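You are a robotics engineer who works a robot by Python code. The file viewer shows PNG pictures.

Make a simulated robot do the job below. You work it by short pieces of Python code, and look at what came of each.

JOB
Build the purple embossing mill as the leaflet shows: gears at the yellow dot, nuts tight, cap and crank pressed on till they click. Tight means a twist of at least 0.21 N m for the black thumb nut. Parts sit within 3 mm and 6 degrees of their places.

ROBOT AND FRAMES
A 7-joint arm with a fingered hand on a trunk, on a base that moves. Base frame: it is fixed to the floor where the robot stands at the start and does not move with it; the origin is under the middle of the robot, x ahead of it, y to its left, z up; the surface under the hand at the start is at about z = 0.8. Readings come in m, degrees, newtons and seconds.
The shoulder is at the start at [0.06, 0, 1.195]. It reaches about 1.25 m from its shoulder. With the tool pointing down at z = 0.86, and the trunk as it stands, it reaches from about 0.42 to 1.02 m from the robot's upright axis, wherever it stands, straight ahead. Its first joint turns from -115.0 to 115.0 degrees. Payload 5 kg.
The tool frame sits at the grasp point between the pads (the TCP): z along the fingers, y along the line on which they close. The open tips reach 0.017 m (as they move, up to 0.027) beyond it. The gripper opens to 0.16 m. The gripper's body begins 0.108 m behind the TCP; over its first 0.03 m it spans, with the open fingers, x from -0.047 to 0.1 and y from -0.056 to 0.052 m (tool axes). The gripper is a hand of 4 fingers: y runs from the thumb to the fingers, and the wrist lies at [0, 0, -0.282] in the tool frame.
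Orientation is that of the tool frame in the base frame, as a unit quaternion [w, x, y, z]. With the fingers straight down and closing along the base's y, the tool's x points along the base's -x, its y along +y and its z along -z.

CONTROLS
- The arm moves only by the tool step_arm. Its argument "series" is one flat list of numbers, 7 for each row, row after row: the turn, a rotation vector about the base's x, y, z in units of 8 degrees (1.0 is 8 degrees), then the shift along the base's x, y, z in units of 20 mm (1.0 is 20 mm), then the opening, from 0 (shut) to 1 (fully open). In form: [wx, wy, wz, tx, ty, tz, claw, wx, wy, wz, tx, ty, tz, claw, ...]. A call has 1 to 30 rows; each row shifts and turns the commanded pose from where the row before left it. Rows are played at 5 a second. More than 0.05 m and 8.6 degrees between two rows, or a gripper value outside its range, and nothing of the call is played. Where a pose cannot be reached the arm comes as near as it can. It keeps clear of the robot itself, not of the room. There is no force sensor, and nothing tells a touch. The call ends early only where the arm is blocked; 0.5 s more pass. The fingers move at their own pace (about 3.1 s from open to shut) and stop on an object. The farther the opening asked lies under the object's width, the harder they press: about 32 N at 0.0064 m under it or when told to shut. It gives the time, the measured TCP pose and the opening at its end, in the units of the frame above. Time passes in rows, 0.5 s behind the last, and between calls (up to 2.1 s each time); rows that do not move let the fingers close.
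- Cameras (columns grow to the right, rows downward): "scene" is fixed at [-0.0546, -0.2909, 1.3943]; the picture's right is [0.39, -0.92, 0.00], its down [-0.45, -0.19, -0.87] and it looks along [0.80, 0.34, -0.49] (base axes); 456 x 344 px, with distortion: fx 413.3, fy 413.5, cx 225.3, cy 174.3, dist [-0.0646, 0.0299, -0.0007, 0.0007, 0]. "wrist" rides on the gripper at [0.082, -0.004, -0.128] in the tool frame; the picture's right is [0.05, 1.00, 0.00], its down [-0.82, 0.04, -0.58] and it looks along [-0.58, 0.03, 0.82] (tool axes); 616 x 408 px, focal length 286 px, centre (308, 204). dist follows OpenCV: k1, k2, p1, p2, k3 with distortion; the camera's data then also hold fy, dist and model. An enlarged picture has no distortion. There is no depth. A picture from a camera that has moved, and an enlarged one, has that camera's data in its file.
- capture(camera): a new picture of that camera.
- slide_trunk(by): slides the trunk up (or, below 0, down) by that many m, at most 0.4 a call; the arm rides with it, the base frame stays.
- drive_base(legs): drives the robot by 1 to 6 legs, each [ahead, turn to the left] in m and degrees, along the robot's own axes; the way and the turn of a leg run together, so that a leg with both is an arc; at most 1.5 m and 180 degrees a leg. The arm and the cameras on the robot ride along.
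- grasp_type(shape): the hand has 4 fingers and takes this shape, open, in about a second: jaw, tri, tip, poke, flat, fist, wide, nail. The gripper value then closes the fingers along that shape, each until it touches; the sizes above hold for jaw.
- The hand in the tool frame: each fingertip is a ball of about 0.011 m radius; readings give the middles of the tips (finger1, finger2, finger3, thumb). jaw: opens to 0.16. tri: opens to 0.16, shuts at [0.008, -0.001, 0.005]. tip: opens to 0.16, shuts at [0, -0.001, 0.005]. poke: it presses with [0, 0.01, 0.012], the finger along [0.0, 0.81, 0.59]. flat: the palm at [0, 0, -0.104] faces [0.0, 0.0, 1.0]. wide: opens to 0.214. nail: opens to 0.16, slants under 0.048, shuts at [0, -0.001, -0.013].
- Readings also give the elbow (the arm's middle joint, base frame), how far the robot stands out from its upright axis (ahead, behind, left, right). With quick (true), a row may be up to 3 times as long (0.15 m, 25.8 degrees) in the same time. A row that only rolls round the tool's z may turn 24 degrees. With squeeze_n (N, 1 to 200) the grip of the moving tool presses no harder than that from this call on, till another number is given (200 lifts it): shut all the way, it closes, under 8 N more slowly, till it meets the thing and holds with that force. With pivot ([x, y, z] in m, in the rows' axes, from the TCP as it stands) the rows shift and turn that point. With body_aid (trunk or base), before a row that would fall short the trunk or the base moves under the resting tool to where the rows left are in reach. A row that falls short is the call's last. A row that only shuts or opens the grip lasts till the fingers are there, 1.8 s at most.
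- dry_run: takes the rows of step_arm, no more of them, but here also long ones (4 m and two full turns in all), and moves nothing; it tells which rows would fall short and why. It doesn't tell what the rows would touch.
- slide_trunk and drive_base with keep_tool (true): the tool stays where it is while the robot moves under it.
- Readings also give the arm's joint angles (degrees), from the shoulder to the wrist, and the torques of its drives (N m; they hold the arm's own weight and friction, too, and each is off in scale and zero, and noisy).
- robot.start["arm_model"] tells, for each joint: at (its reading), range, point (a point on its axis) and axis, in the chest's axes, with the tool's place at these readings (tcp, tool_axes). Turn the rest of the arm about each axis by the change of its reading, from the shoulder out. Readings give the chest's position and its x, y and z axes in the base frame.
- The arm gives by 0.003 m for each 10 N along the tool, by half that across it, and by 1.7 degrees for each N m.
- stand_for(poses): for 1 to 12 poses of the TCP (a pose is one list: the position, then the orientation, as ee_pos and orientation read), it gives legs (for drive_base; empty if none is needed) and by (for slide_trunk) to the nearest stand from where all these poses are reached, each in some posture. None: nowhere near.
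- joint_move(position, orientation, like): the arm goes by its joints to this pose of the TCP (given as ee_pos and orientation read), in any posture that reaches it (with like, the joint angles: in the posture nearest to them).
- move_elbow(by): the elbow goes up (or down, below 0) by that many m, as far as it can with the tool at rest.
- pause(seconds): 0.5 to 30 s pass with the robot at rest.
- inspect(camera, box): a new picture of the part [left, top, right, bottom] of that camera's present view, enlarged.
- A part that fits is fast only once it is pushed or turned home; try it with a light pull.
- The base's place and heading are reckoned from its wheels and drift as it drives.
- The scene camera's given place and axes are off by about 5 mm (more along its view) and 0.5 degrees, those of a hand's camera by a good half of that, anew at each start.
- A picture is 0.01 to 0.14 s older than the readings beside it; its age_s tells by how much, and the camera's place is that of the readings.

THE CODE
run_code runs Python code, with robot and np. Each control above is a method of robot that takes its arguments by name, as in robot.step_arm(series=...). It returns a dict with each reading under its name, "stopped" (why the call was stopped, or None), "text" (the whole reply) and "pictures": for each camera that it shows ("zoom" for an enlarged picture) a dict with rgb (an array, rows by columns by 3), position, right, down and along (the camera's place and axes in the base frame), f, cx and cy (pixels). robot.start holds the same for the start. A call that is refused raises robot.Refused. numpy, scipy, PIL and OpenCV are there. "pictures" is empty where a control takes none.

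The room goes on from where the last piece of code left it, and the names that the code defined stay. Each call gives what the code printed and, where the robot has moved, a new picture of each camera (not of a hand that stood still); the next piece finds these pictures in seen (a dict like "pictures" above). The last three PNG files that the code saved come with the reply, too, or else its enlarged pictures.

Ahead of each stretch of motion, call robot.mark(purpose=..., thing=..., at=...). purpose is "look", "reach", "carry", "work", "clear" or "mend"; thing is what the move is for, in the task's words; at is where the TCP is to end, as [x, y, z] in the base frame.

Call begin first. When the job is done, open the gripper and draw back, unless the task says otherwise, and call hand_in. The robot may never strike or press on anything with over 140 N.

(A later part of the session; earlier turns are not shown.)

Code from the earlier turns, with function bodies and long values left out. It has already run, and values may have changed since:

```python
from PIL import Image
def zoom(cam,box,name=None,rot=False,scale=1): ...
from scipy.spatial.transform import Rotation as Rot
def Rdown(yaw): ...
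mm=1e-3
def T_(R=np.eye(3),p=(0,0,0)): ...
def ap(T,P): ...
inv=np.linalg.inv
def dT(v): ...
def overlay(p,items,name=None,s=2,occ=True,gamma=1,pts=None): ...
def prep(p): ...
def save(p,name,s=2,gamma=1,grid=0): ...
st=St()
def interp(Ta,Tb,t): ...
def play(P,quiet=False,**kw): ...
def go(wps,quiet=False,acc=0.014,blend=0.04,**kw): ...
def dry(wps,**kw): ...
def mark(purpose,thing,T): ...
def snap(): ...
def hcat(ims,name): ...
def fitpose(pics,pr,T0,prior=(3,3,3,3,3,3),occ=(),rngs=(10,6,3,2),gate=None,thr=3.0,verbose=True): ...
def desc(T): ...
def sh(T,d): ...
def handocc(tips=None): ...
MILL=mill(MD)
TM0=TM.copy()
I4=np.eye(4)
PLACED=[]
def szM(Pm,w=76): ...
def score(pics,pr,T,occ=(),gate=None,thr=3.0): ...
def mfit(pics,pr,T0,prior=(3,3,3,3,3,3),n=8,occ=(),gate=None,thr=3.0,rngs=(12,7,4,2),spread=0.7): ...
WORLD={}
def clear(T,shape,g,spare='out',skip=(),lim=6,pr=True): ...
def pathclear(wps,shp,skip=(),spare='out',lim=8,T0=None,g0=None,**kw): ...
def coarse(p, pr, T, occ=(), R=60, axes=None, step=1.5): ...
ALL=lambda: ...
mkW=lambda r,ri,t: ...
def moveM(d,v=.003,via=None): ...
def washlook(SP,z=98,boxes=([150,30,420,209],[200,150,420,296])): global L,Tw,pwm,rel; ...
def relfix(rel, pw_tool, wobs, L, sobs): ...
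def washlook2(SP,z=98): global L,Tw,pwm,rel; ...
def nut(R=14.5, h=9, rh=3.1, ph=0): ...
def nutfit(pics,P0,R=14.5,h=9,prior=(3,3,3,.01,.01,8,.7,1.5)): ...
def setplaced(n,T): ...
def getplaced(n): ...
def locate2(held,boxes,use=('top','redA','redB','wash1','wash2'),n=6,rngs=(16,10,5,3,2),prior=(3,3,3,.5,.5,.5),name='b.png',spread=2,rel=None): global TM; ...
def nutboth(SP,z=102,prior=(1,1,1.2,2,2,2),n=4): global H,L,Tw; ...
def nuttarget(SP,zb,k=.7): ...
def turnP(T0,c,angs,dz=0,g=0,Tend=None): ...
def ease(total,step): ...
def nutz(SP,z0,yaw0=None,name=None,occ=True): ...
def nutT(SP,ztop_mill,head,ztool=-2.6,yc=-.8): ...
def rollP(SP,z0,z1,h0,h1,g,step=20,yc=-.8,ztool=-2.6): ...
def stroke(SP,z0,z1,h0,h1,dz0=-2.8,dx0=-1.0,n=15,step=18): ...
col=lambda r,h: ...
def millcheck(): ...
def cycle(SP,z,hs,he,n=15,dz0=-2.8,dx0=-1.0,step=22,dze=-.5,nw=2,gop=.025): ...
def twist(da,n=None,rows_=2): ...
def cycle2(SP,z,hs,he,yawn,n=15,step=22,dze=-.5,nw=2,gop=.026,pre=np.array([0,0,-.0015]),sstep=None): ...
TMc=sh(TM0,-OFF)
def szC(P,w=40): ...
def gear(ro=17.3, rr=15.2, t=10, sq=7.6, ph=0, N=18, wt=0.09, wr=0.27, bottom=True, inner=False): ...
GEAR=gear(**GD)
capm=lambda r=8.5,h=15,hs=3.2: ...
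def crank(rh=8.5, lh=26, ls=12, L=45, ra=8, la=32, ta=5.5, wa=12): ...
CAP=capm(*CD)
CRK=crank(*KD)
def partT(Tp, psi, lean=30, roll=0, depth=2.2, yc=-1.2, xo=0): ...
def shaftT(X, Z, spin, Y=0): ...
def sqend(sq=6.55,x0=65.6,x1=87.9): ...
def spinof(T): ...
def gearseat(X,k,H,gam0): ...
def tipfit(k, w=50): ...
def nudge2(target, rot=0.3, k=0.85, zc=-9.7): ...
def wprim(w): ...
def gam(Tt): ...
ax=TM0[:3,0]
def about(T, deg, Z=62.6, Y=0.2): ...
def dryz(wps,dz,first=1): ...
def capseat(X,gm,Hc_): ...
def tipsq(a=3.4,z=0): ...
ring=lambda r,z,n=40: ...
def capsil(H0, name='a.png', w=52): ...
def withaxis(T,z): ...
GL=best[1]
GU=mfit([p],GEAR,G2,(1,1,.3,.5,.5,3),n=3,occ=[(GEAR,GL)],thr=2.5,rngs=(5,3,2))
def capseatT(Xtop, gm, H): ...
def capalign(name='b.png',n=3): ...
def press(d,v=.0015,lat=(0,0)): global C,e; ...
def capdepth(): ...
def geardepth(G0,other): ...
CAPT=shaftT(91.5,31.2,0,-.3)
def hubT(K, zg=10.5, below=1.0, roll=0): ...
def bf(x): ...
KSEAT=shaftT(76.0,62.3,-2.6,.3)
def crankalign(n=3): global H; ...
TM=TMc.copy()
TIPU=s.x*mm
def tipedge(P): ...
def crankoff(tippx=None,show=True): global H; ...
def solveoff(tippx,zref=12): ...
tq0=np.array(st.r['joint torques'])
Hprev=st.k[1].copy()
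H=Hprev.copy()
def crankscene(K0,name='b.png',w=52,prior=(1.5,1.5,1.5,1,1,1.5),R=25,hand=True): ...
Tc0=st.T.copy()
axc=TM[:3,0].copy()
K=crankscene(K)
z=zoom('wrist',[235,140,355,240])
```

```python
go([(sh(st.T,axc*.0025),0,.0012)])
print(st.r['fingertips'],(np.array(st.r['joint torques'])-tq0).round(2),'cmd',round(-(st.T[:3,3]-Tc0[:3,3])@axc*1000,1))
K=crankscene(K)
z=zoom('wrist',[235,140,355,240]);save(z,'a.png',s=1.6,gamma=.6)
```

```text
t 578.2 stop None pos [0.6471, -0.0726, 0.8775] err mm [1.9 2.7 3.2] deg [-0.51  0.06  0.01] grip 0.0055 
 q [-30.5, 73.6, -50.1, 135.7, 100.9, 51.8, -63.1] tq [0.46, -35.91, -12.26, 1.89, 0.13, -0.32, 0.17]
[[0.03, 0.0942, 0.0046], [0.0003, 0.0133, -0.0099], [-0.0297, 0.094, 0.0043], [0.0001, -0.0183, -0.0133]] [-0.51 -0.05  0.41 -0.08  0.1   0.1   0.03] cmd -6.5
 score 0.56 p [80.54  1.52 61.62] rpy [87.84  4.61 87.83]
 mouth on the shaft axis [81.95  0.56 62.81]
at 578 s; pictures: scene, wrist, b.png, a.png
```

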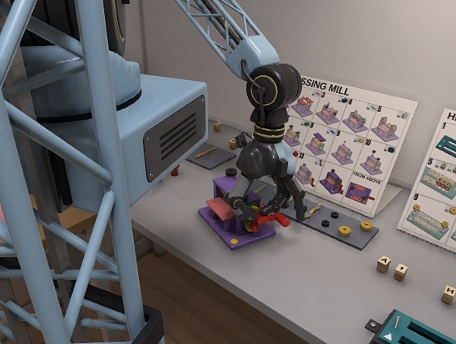

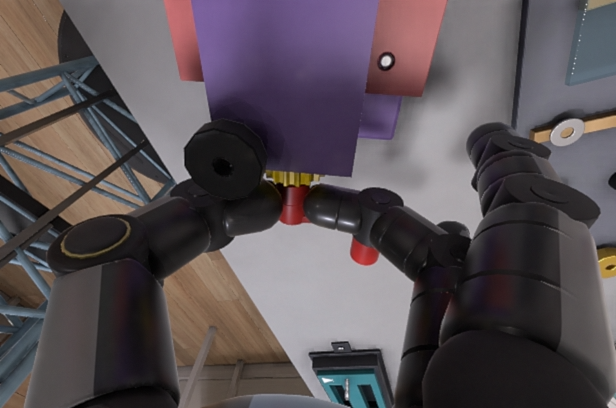

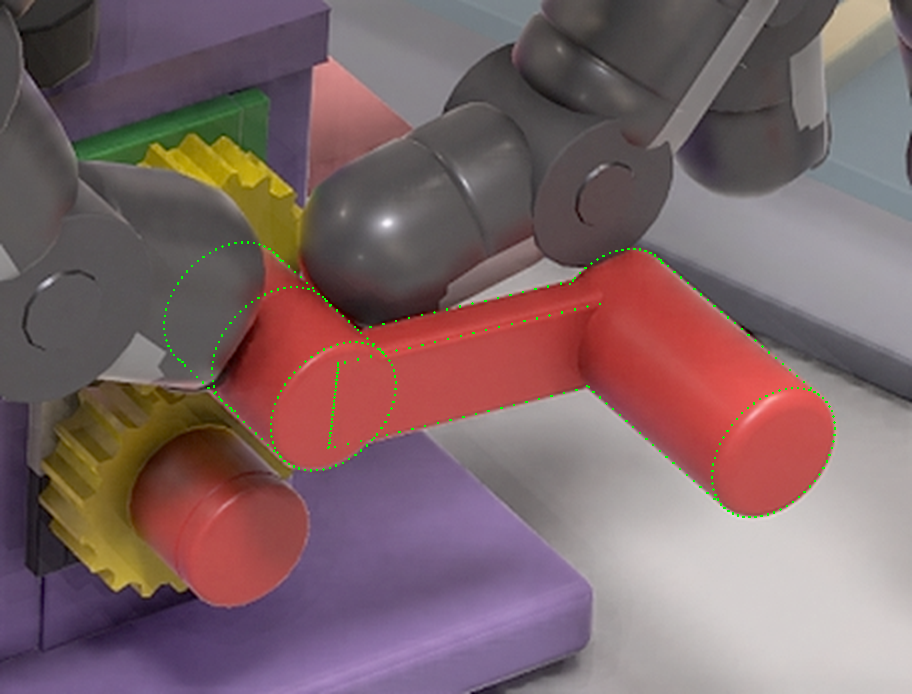

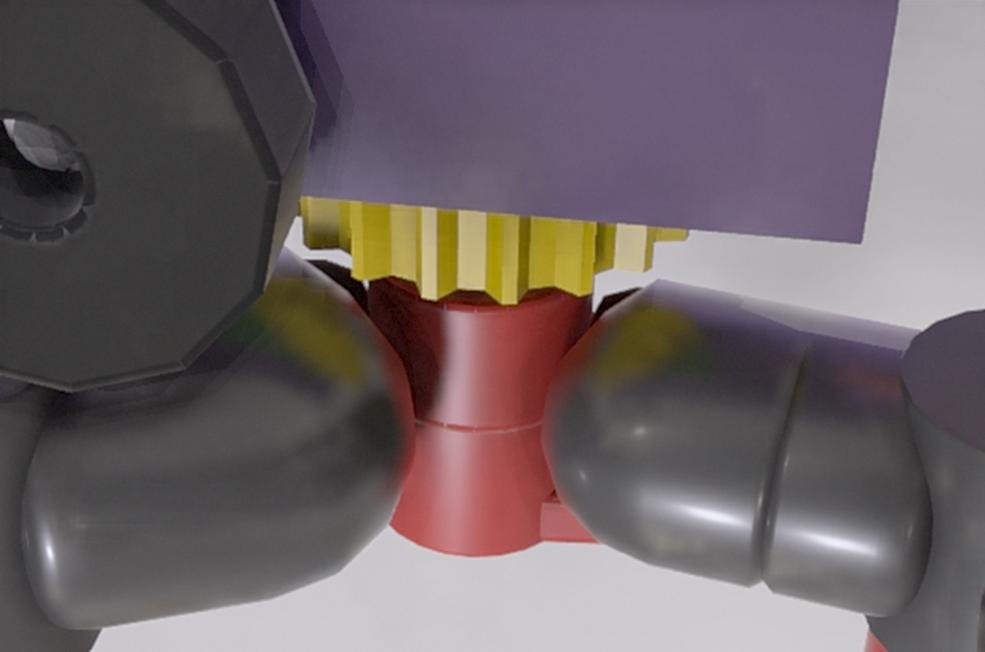

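```python
AM=robot.start['arm_model'];print(AM if not isinstance(AM,dict) else {k:(v if k!='joints' else v[0]) for k,v in AM.items()})
```

```text
{'at': [44.3, 18.59, 27.5, 109.69, -10.41, 54.15, -101.9], 'range': [[-112.0, 112.0], [-18.0, 155.0], [-147.0, 147.0], [2.0, 147.0], [-164.0, 164.0], [-115.0, 115.0], [-172.0, 172.0]], 'point': [[0.0599, 0.0, -0.0999], [0.0599, 0.0, 0.0001], [0.0941, -0.0333, 0.142], [0.2137, -0.1222, 0.461], [0.3535, -0.1596, 0.4091], [0.602, -0.2118, 0.2256], [0.6021, -0.2117, 0.1556]], 'axis': [[0.0001, 0.0, -1.0], [0.6984, 0.7157, 0.0], [0.2281, -0.2226, 0.9478], [0.3062, 0.9405, 0.1472], [0.7933, -0.1666, -0.5856], [0.206, 0.9785, 0.0007], [0.0003, 0.0007, -1.0]], 'slides': [False, False, False, False, False, False, False], 'tcp': [0.6021, -0.2116, -0.0561], 'tool_axes': [[-1.0, -0.0001, -0.0003], [-0.0001, 1.0, 0.0007], [0.0003, 0.0007, -1.0]]}
at 578 s; pictures: none, as the robot has not moved
```

```python
def jac(r):
    q=np.array(r['joint angles']);M=np.eye(4);P=[];A=[]
    for i in range(7):
        p=np.array(AM['point'][i]);a=np.array(AM['axis'][i]);a=a/np.linalg.norm(a);P.append(ap(M,p));A.append(M[:3,:3]@a)
        R=Rot.from_rotvec(a*np.radians(q[i]-AM['at'][i])).as_matrix();M=M@T_(R,p-R@p)
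    t=ap(M,np.array(AM['tcp']));Cx=np.array(r['chest axes']).T
    return np.array([Cx@np.cross(A[i],t-P[i]) for i in range(7)]),Cx@t+np.array(r['chest position'])
def force(r,r0):
    J,t=jac(r);d=np.array(r['joint torques'])-np.array(r0['joint torques']);w=1/np.array([.6,1.,.6,.5,.15,.15,.15])
    F=np.linalg.lstsq(J*w[:,None],d*w,rcond=None)[0];return TM0[:3,:3].T@F
Lg=[r for T,r in st.log if r['t']>545]
ref=None
for r in Lg:
    if r['t'] in (546.2,570.9): ref=r
    if ref is not None: print(r['t'],force(r,ref).round(1),r['grip_width'],(jac(r)[1]-np.array(r['ee_pos'])).round(3))
```

```text
546.2 [0. 0. 0.] 0.0069 [-0.  0.  0.]
547.7 [-0.5 -0.1 -0.5] 0.0069 [-0.    -0.001 -0.   ]
548.9 [-7.7 -1.   0. ] 0.0072 [ 0.    -0.    -0.001]
549.8 [-11.6   0.3   3.7] 0.0075 [ 0.002 -0.002 -0.   ]
550.4 [-17.   0.   2.] 0.008 [ 0.    -0.    -0.001]
551.5 [ 0.3 -1.2 -1.4] 0.0079 [ 0.001 -0.001 -0.001]
552.1 [ 3.2 -0.2 -2.1] 0.0069 [ 0.     0.    -0.002]
556.9 [2.8 3.9 0.6] 0.0209 [ 0.001  0.001 -0.   ]
560.4 [ 4.8  6.  -2.2] 0.0203 [-0.001  0.001 -0.001]
561.9 [ 4.6  6.3 -1.7] 0.0203 [-0. -0.  0.]
565.2 [4.4 5.9 1.8] 0.0062 [ 0.001 -0.    -0.001]
570.0 [4.8 5.8 0.7] 0.0059 [-0.001  0.001 -0.   ]
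570.9 [0. 0. 0.] 0.0059 [-0.001  0.001  0.001]
572.6 [-0.7  0.4 -0.8] 0.0058 [-0.     0.001  0.   ]
573.9 [-2.7  0.3 -1. ] 0.0058 [-0.002  0.001 -0.001]
574.8 [-13.5   0.1  -2.1] 0.0042 [-0.001 -0.    -0.   ]
575.6 [-19.5   0.7  -1.2] 0.0042 [-0.001 -0.     0.   ]
577.1 [ 2.6  0.2 -3.6] 0.0055 [-0.002 -0.002 -0.001]
578.2 [-0.5 -0.  -0.8] 0.0055 [ 0.001 -0.    -0.002]
at 578 s; pictures: none, as the robot has not moved
```

```python
rfree=st.r
mark('mend','red crank',TM@KSEAT@inv(H))
go([(sh(st.T,axc*.0085),0,.003)],squeeze_n=40)
H=Hprev.copy()
crankoff()
```

```text
t 579.2 stop None pos [0.644, -0.0779, 0.8762] err mm [4.  4.2 1.9] deg [-0.51  0.06  0.01] grip 0.0038 
 q [-30.0, 74.4, -50.5, 135.9, 101.4, 52.6, -64.3] tq [1.88, -34.88, -12.16, 0.98, 0.02, -0.36, 0.09]
 score 0.46 p [ 8.78 -1.13  0.75] rpy [-86.92   3.33  89.54]
 score 0.49 p [91.12 -0.58 62.72] rpy [88.42  1.65 88.65]
 axis scene [ 0.999 -0.023  0.027] hand [ 0.999 -0.012 -0.035]
at 579 s; pictures: scene, wrist, b.png, a.png
```

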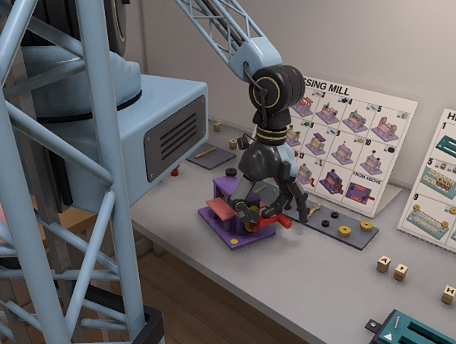

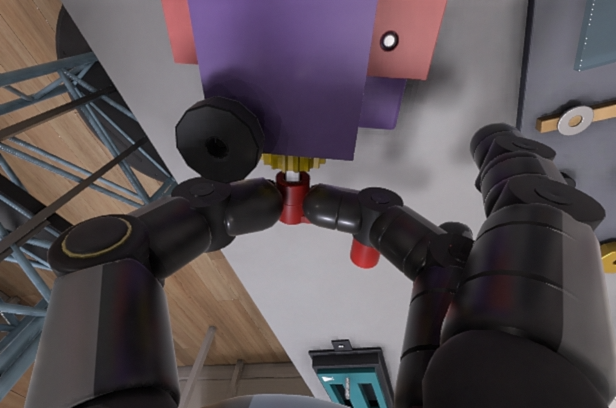

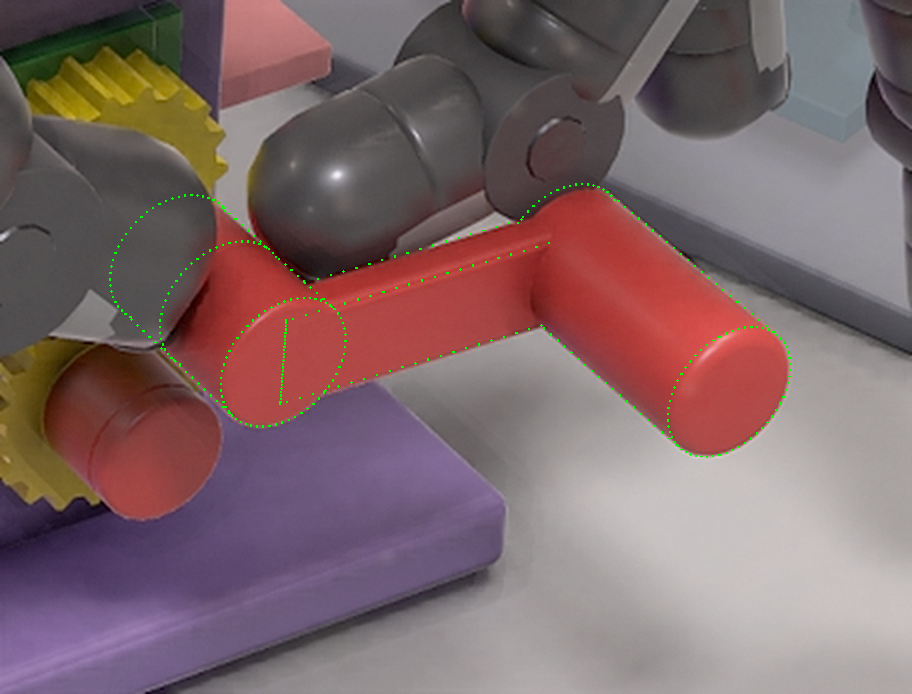

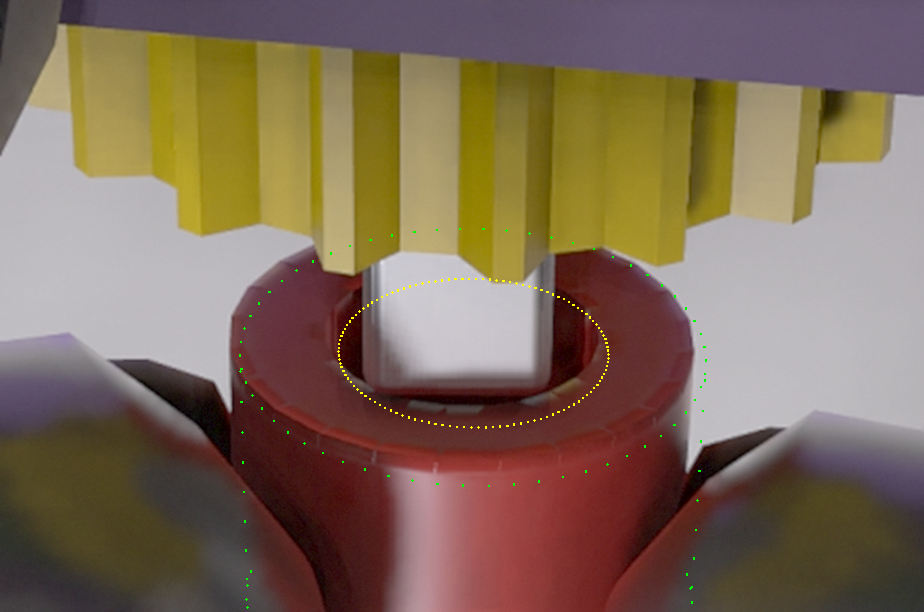

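```python
Tout=st.T.copy()
go([(sh(Tout,axc*.0025),0,.002)],quiet=True)
mark('work','red crank',TM@KSEAT@inv(H))
go([(sh(Tout,-axc*.004),0,.0018),(sh(Tout,-axc*.011),0,.003)],quiet=True,blend=.001)
def feat():
    snap();return prep(zoom('wrist',[235,140,355,240]))
def report(tag=''):
    global K
    rel=inv(TM)@st.T;Ls=szM((100,20,60),52);oc=[(handocc(),rel)]
    K=coarse(Ls,CRK,K,oc,25);K=fitpose([Ls],CRK,K,(1,1,1,.5,.5,1),oc,(5,3,2),None,2.5,False)
    v=Ls['position']-K[:3,3];v/=np.linalg.norm(v);lam=(TIPU[2]-K[2,3])*.63/v[2]+(TIPU[1]-K[1,3])*.37/v[1]
    print(tag,'t',st.r['t'],'cmd %.1f'%(-(st.T[:3,3]-Tc0[:3,3])@axc*1000),'F',force(st.r,rfree).round(1),'mouth',((K[:3,3]+lam*v)*1000).round(2),'spin %.1f'%spinof(K))
    PICS.append(feat())
PICS=[];K=inv(TM)@st.T@H;K[:3,3]=K[:3,3]+np.array([-2.4,0,0])*mm
report()
```

```text
t 581.2 cmd -4.0 F [ 0.4 -0.2  1.9] mouth [78.59  0.43 62.72] spin 88.5
at 581 s; pictures: scene, wrist, 1492_zoom.png, 1494_zoom.png
```

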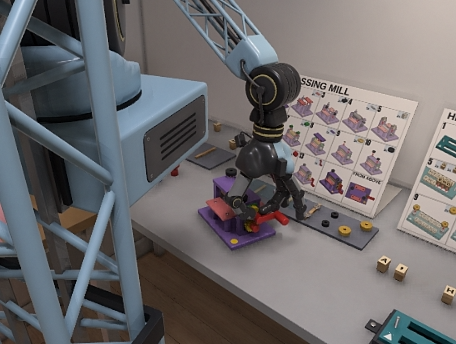

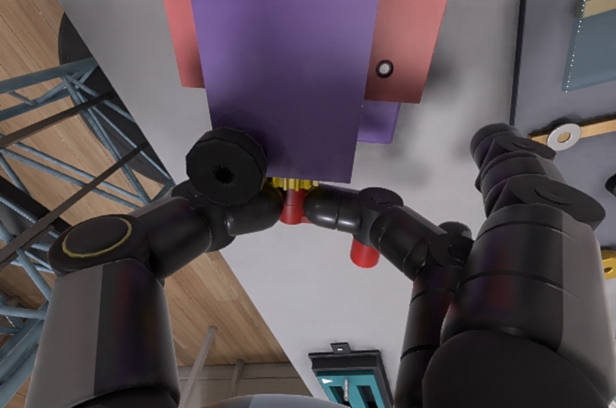

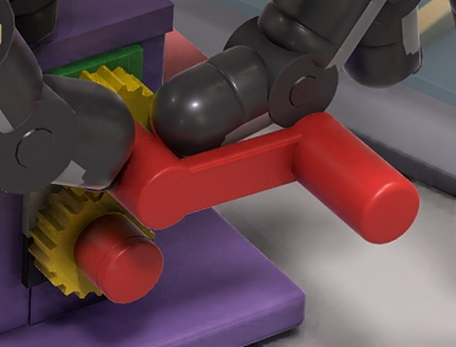

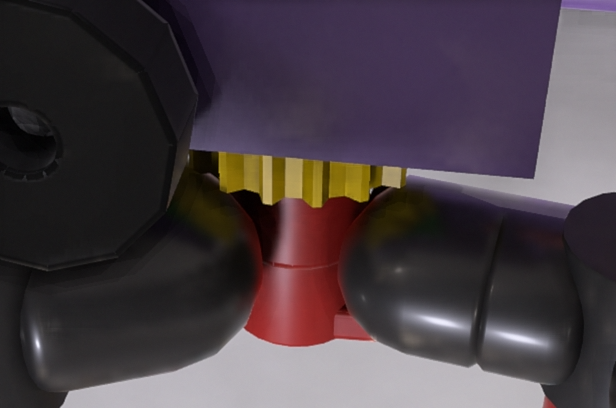

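```python
for d in (2.8,1.2,1.2,1.2,1.2,1.6):
    play([(sh(st.T,-axc*d*mm),0)],quiet=True);report()
ims=[Image.fromarray((255*(p['rgb']/255.)**.6).astype(np.uint8)).crop((230,140,400,360)) for p in PICS]
im=hcat(ims,'a.png')
```

```text
t 581.8 cmd -1.2 F [-1.4 -0.1 -2.4] mouth [76.72  0.23 62.57] spin 88.7
 t 582.2 cmd 0.0 F [-2.9  0.5 -0.5] mouth [76.67  0.34 62.65] spin 88.6
 t 582.6 cmd 1.2 F [-5.7  1.1  0.3] mouth [76.01  0.33 62.65] spin 88.6
 t 583.1 cmd 2.4 F [-7.6  0.3 -1.8] mouth [75.28  0.5  62.77] spin 88.3
 t 583.5 cmd 3.6 F [-11.1  -0.5  -0.5] mouth [75.26  0.57 62.82] spin 88.1
 t 583.8 cmd 5.2 F [-13.1   0.6  -1.2] mouth [75.2   0.53 62.79] spin 88.1
at 584 s; pictures: scene, wrist, a.png
```

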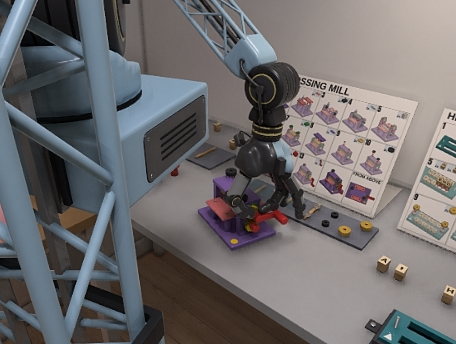

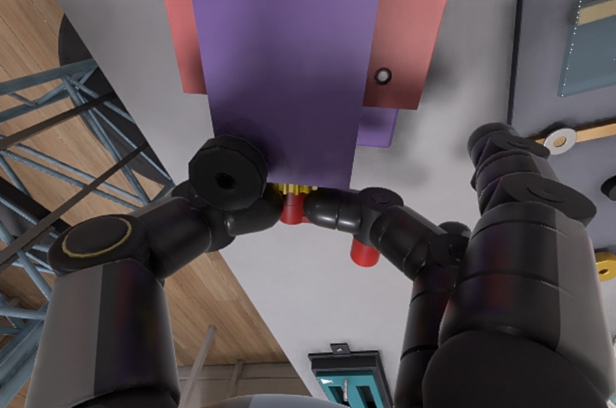

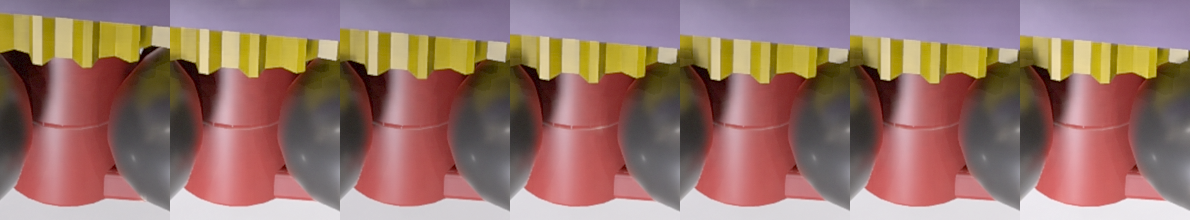

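```python
Kpress=K.copy()
T1=sh(st.T,axc*.006)
mark('work','red crank',T1)
play([(interp(st.T,T1,.5),0),(T1,0),(T1,.016),(T1,.016),(T1,.016),(T1,.016),(T1,.016)])
z=szM((100,10,45),64);save(z,'b.png',s=2,gamma=.7)
z=zoom('wrist',[235,140,385,280]);save(z,'a.png',s=1.6,gamma=.6)
```

```text
t 586.1 stop None pos [0.6516, -0.0673, 0.877] err mm [2.9 3.5 2.7] deg [-0.46 -0.05  0.01] grip 0.017 
 q [-31.1, 73.4, -49.9, 135.5, 100.7, 51.6, -62.3] tq [1.72, -36.7, -11.78, 1.56, 0.08, -0.3, 0.2]
at 586 s; pictures: scene, wrist, b.png, a.png
```

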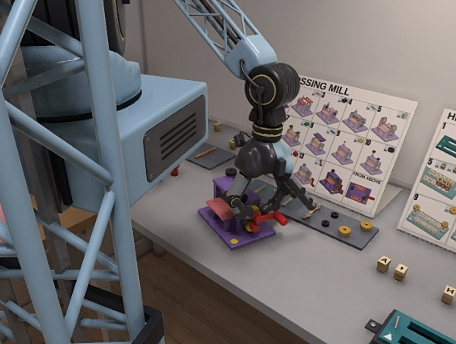

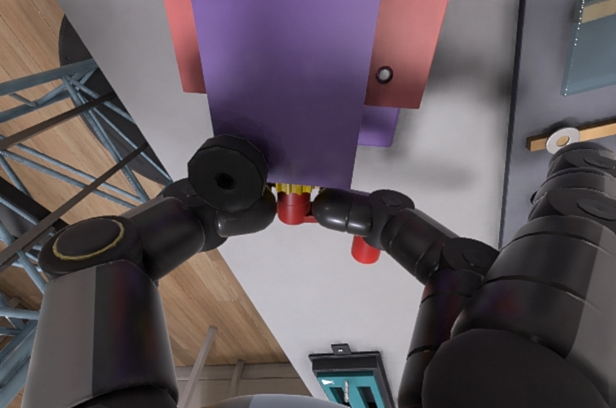

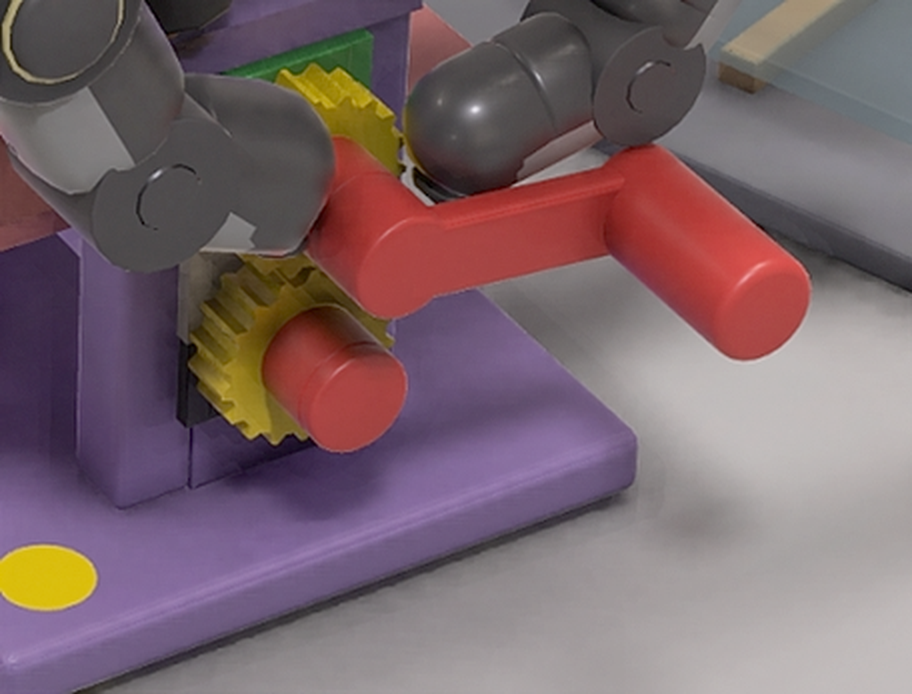

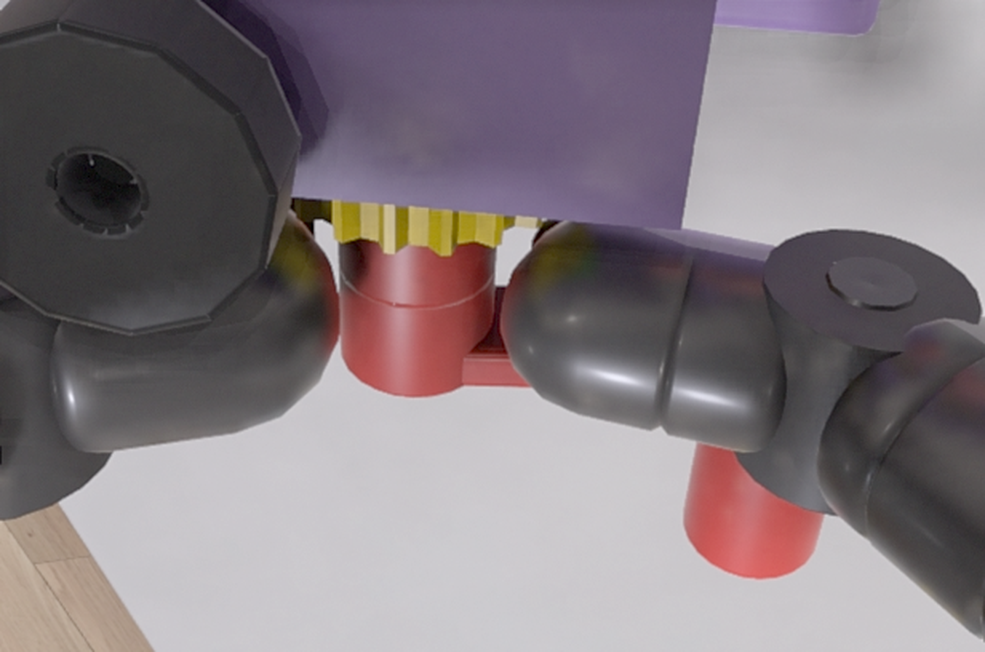

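```python
K=crankscene(Kpress,name='c.png',R=15)
print(desc(Kpress),desc(K))
Z=szM((80,0,64),24);overlay(Z,[(CRK,K)],'a.png',s=2,gamma=.6);save(Z,'b.png',s=2,gamma=.6)
```

```text
score 0.53 p [76.27  0.23 63.36] rpy [89.41  5.12 89.2 ]
 mouth on the shaft axis [75.68  0.63 62.86]
p [76.92 -0.64 64.23] rpy [89.34  1.89 89.65] p [76.27  0.23 63.36] rpy [89.41  5.12 89.2 ]
at 586 s; pictures: c.png, a.png, b.png
```

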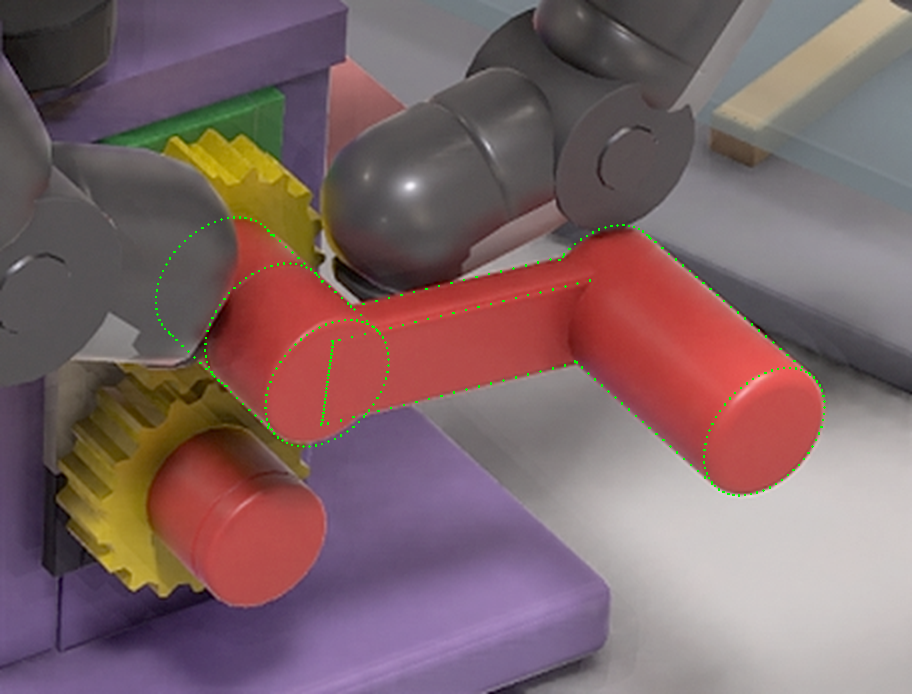

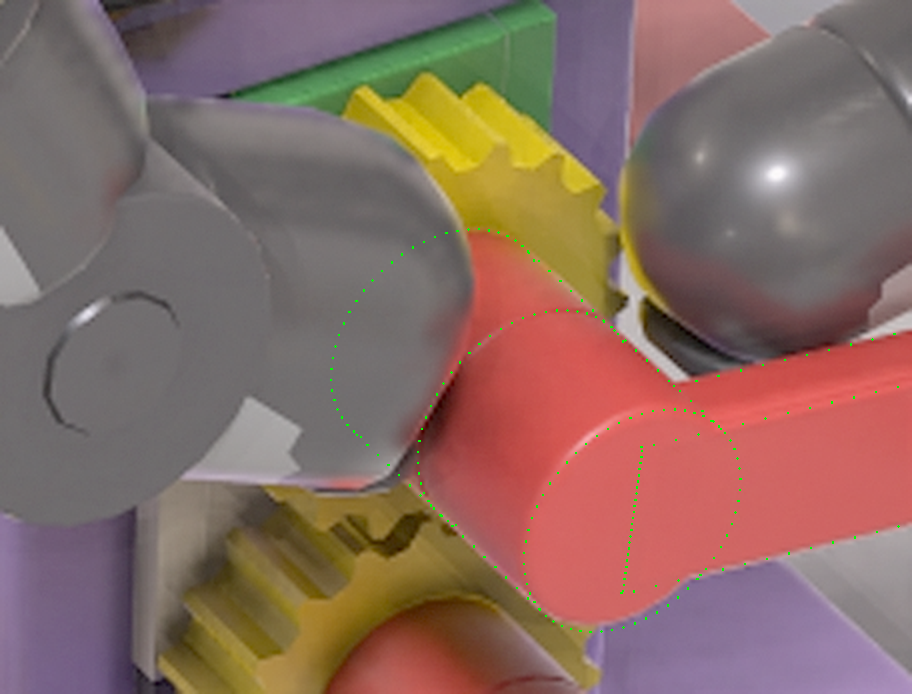

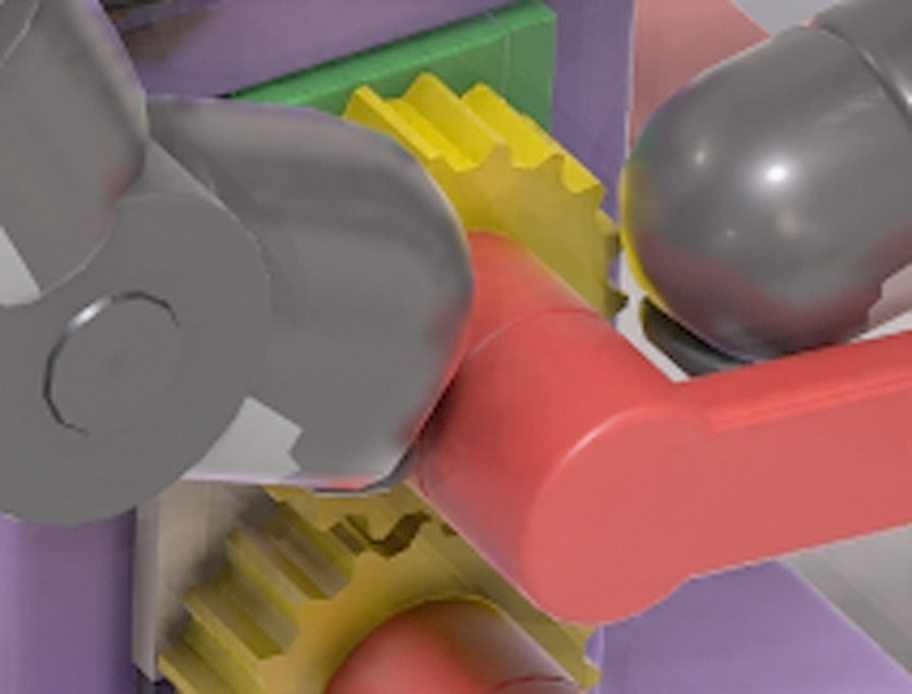

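```python
rel=inv(TM)@st.T;ho=handocc()
Z=szM((80,0,47),44)
def onaxis(P,Y,Zz,cam):
    v=cam-P;v/=np.linalg.norm(v);lam=(Zz-P[2])*.63/v[2]+(Y-P[1])*.37/v[1];return (P+lam*v)*1000
best=None
for sp in (0,-4,-8,4):
    T=mfit([Z],GEAR,GU@dT([0,0,0,0,0,sp]),(1,1,1,.3,.3,3),n=2,occ=[(ho,rel),(CRK,K),(GEAR,GL)],thr=2.5,rngs=(5,3,2));s=score([Z],GEAR,T,[(ho,rel),(CRK,K),(GEAR,GL)],None,2.5)
    if best is None or s>best[0]: best=(s,T)
GU2=best[1];print('gearU',onaxis(GU2[:3,3],TIPU[1]+.0002,TIPU[2]-.0003,Z['position']).round(2))
GL2=mfit([Z],GEAR,GL,(1,1,1,.3,.3,4),n=5,occ=[(ho,rel),(CRK,K),(GEAR,GU2),(CAP,CAPT)],thr=2.5,rngs=(5,3,2))
CP=mfit([Z],CAP,sh(CAPT,(-.001,0,0)),(1,1,1,1,1,.1),n=4,occ=[(ho,rel),(CRK,K)],thr=2.5,rngs=(8,5,3,2))
print('gearL',onaxis(GL2[:3,3],0,.0313,Z['position']).round(2),'cap mouth',onaxis(ap(CP,[0,0,-14.8*mm]),-.0002,.0317,Z['position']).round(2))
overlay(Z,[(GEAR,GU2),(GEAR,GL2),(CAP,CP),(CRK,K)],'a.png',s=2.2,gamma=.6)
```

```text
score 0.63 p [75.06  0.68 62.09] rpy [90.7   6.01 90.04]
 score 0.77 p [75.28  1.04 62.21] rpy [90.73 12.9  90.07]
 score 0.76 p [75.24  1.03 62.22] rpy [90.72 13.56 90.09]
 score 0.56 p [75.12  0.72 62.1 ] rpy [90.67  1.64 89.98]
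gearU [75.66  0.78 62.53]
 score 0.65 p [75.95 -0.05 30.84] rpy [90.45 17.28 89.85]
 score 0.60 p [89.11  0.7  29.85] rpy [89.07  0.04 88.94]
gearL [76.25 -0.26 31.1 ] cap mouth [76.44 -0.47 31.5 ]
at 586 s; pictures: a.png
```

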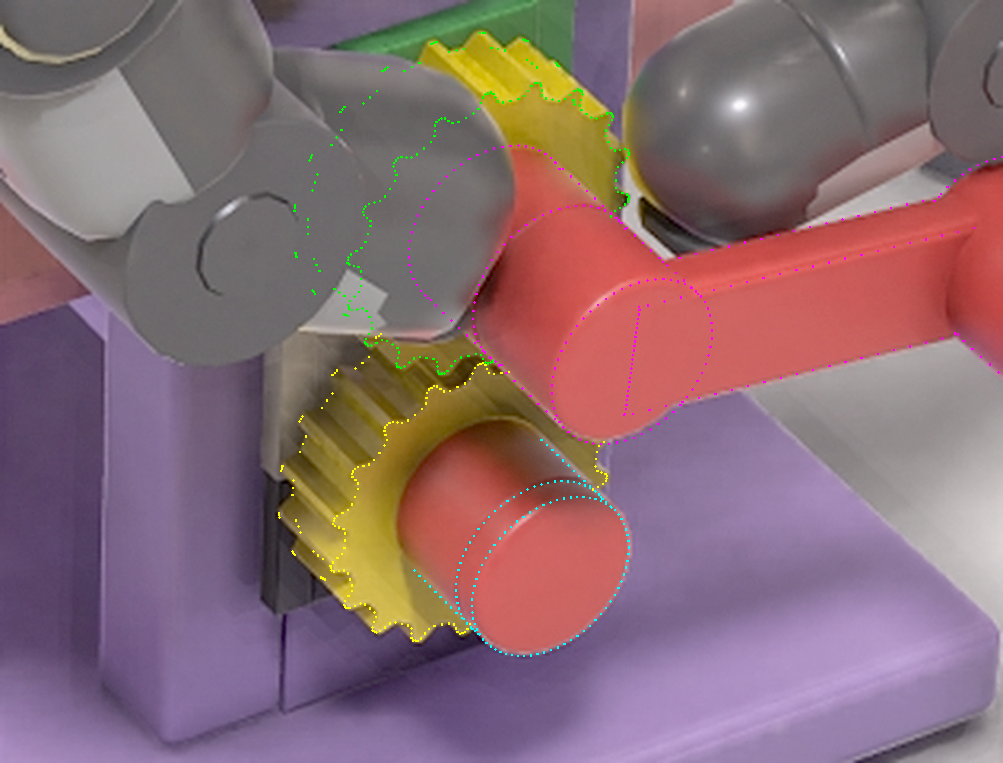

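```python
KM=shaftT(75.7,62.8,-5.1,.6)
def setcrank(KM):
    W=TMc@KM
    WORLD['crk1']=('c',W,np.array([.009,.0128]));WORLD['crk2']=('c',W@T_(np.eye(3),np.array([44.9,0,19.6])*mm),np.array([.009,.0208]));WORLD['crk3']=('b',W@T_(np.eye(3),np.array([22.5,0,19.6])*mm),np.array([.0225,.006,.003]))
setcrank(KM);WORLD['capin']=('c',TMc@shaftT(76.4,31.5,0,-.3),np.array([.009,.0074]))
# where the hand really is, from the held-crank fit at the last press
rk=KM@inv(Hprev);rc=inv(TMc)@st.T;print('hand by crank',desc(rk),'by command',desc(rc))
DC=np.array([-1.6,.3,.4])*mm   # real minus commanded, mill frame
RU=Rdown(90)
def thumbT(p,g=.046):
    b=np.array([0,-(g/2*1000+13),-13.5])*mm
    return TMc@T_(RU,np.array(p)*mm-RU@b)
print(RU.round(2),desc(inv(TMc)@st.T))
Tcapp=thumbT((91.2+12,0,31.5));Thub=thumbT((101.3+12,.6,62.8))
for T in (Tcapp,Thub): clear(T,'nail',46,'out',lim=20)
w0=sh(st.T,np.array([0,0,.014])+ax*.004)
wps=[(w0,.030,.007),(thumbT((112,-8,92)),.046,.012),(thumbT((120,3,84)),.046,.012),(thumbT((120,3,38)),.046,.012),(thumbT((112,0,31.5)),.046,.006),(thumbT((106,0,31.5)),.046,.004)]
pathclear(wps,'nail',lim=10,blend=.008);r=dry(wps)
```

```text
hand by crank p [84.69  2.24 63.31] rpy [-171.52    2.16  179.45] by command p [86.97  2.   64.41] rpy [-174.01    1.14  179.03]
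[[-1.  0.  0.]
 [ 0.  1.  0.]
 [ 0.  0. -1.]] p [86.97  2.   64.41] rpy [-174.01    1.14  179.03]
   [(-1.0, 'capin', 'thumb'), (3.6, 'greyinshaft', 'thumb'), (8.2, 'crk1', 'thumb'), (11.4, 'crk3', 'thumb'), (16.2, 'gearL', 'thumb'), (17.4, 'crk2', 'finger'), (18.0, 'yelinshaft', 'thumb'), (19.4, 'gearU', 'thumb')]
   [(-1.0, 'crk1', 'thumb'), (-1.0, 'crk3', 'thumb'), (4.9, 'crk2', 'finger'), (13.7, 'yelinshaft', 'thumb'), (18.3, 'capin', 'thumb')]
path clearance [(1.3, ('crk3', 'finger')), (1.8, ('capin', 'thumb')), (4.2, ('gearU', 'thumb')), (5.0, ('crk1', 'thumb')), (5.7, ('crk3', 'thumb')), (6.3, ('crk2', 'finger')), (6.4, ('greyinshaft', 'thumb')), (8.7, ('nutN', 'thumb')), (8.7, ('yelinshaft', 'finger'))]
13 rows: every row is in reach
fingertips at the last pose, as now bent (base frame): [[0.784, -0.155, 0.846], [0.683, -0.115, 0.842], [0.749, -0.203, 0.846], [0.651, -0.091, 0.844]]
at 586 s; pictures: scene, wrist
```

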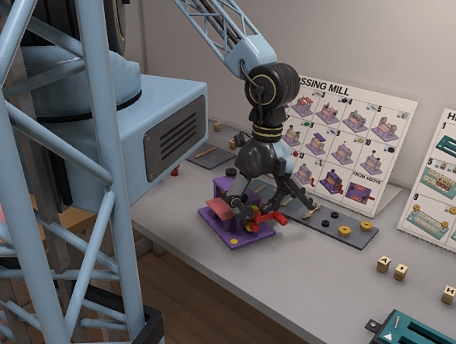

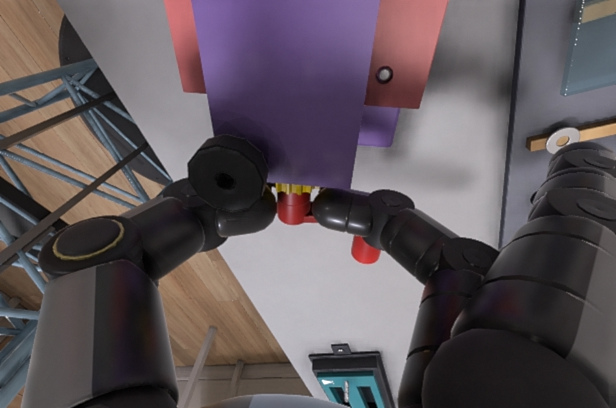

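```python
wps[-1]=(thumbT((108,0,32.3)),.046,.004);wps[-2]=(thumbT((113,0,32.3)),.046,.006)
mark('reach','red cap',wps[-1][0])
go(wps,blend=.008)
rfree=st.r;print(st.r['fingertips'])
z=szM((95,5,42),56);overlay(z,[(CAP,CP)],'b.png',s=2,gamma=.7,pts=np.array([ap(inv(TMc)@st.T,np.array(st.r['fingertips'][3]))]))
z=zoom('wrist',[170,130,330,260]);save(z,'a.png',s=1.6,gamma=.6)
```

```text
t 589.2 stop None pos [0.6659, -0.1062, 0.83] err mm [3.1 2.  1.3] deg [-0.46 -0.1   0.18] grip 0.0474 
 q [-27.8, 79.6, -48.0, 133.4, 114.2, 52.5, -73.0] tq [0.95, -37.24, -13.59, 3.61, 0.09, -0.17, 0.05]
[[0.03, 0.125, -0.0144], [-0.0004, 0.0335, -0.0115], [-0.03, 0.1249, -0.015], [0.0003, -0.0362, -0.0145]]
at 589 s; pictures: scene, wrist, b.png, a.png
```

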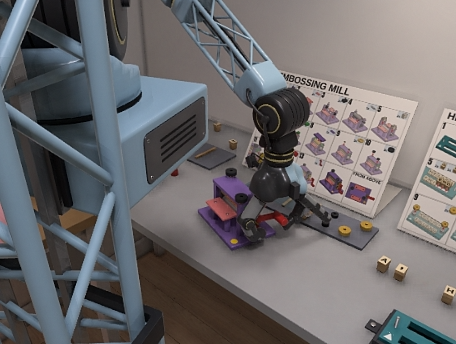

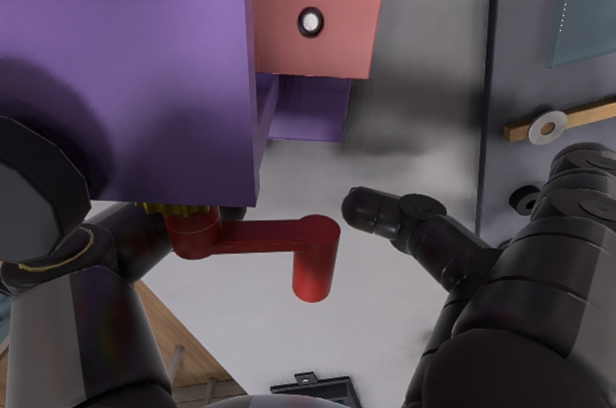

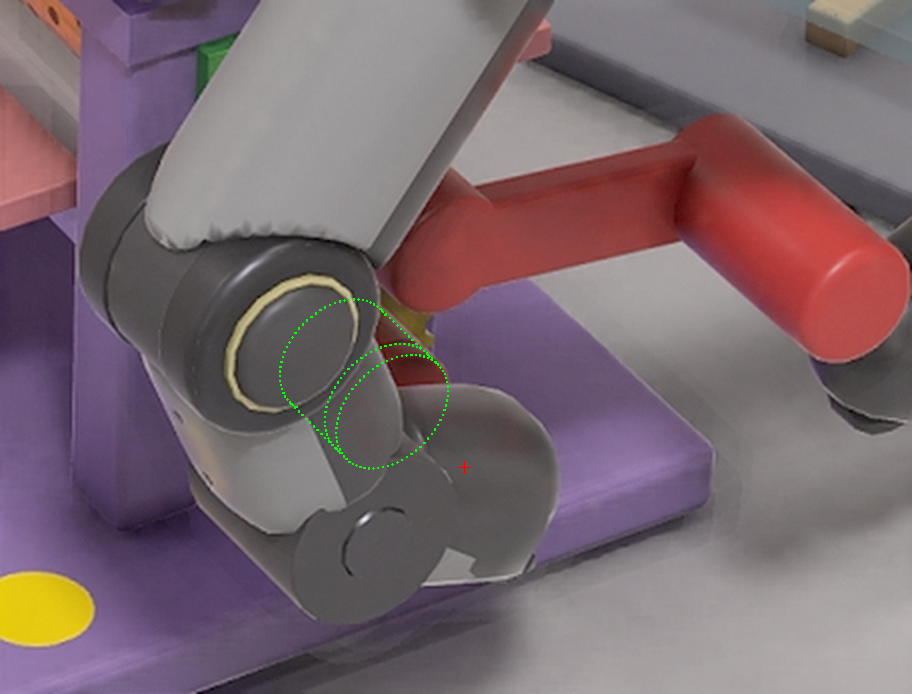

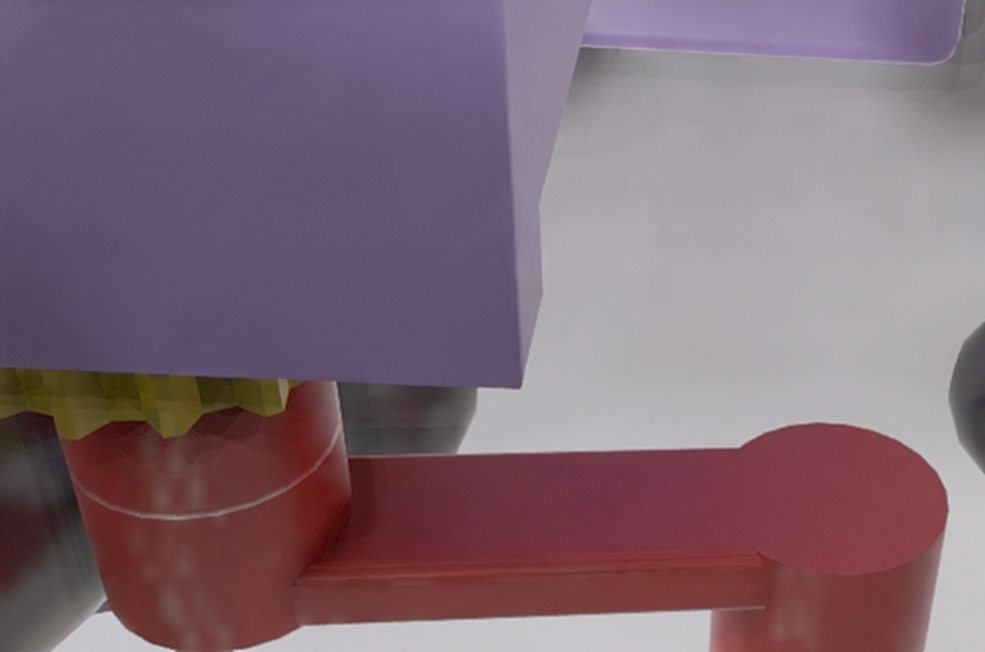

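```python
Tp0=st.T.copy()
mark('work','red cap',sh(st.T,-axc*.005))
def rep2():
    M=fitpose([szM((30,-20,30),90)],MILL,I4,(2,2,.1,.05,.05,2),[(p,t) for n_,p,t in PLACED]+[(handocc(),inv(TM)@st.T)],(6,3,2),None,2.5,False)
    e=TM0[:3,:3].T@(np.array(st.r['ee_pos'])-np.array(rfree['ee_pos']))*1000
    print('t',st.r['t'],'cmd %.1f'%(-(st.T[:3,3]-Tp0[:3,3])@axc*1000),'moved',e.round(1),'F',force(st.r,rfree).round(1),'thumb',st.r['fingertips'][3],'mill',desc(M))
    return M
rep2()
go([(sh(st.T,-axc*.012),.046,.003)],quiet=True);M=rep2()
z=szM((95,5,42),56);save(z,'b.png',s=2,gamma=.7)
```

```text
t 589.2 cmd 0.0 moved [0. 0. 0.] F [0. 0. 0.] thumb [0.0003, -0.0362, -0.0145] mill p [ 0.18 -0.44  0.  ] rpy [ 0.   -0.01 -0.16]
t 590.1 cmd 12.0 moved [-7.4  0.3  2.6] F [-11.1   0.8  -0.5] thumb [0.0003, -0.0362, -0.0145] mill p [ 0.1  -0.33 -0.  ] rpy [-0.01 -0.01 -0.06]
at 590 s; pictures: scene, wrist, b.png
```

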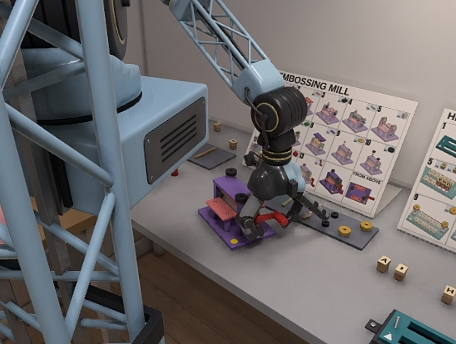

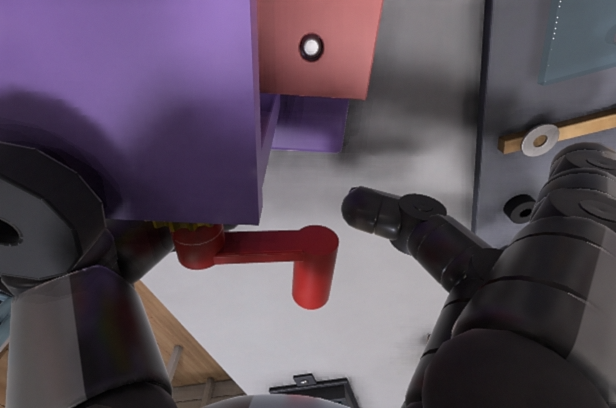

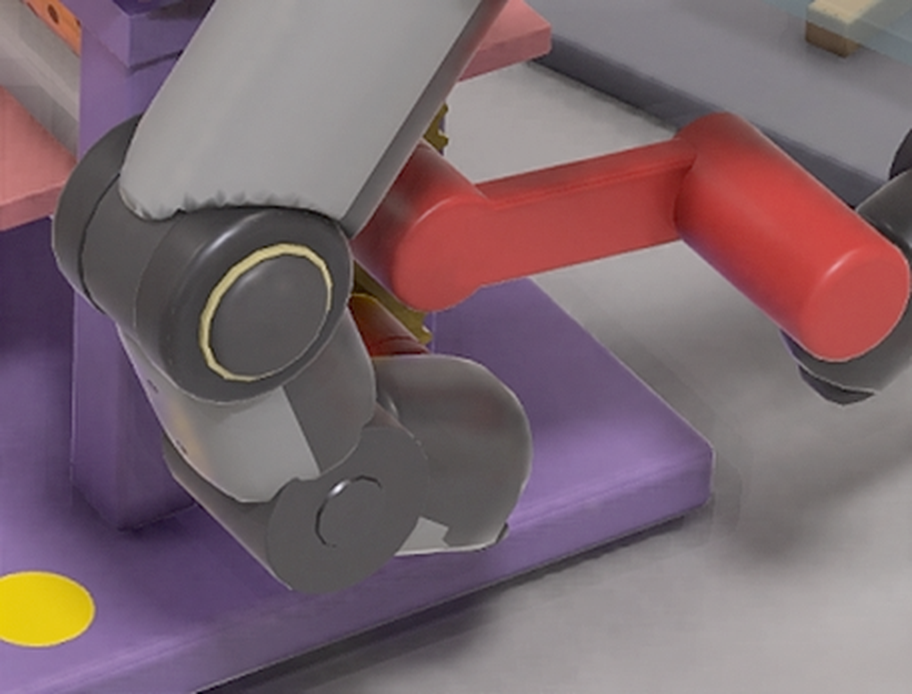

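```python
za=z
go([(sh(st.T,-axc*.010),.046,.003)],quiet=True);M=rep2()
z=szM((95,5,42),56);save(z,'b.png',s=2,gamma=.7)
```

```text
t 591.2 cmd 22.0 moved [-13.8  -1.3   0.9] F [-21.7   2.2  -5.1] thumb [0.0001, -0.0363, -0.0137] mill p [-1.18 -1.02  0.01] rpy [ 0.   -0.02 -0.26]
at 591 s; pictures: scene, wrist, b.png
```

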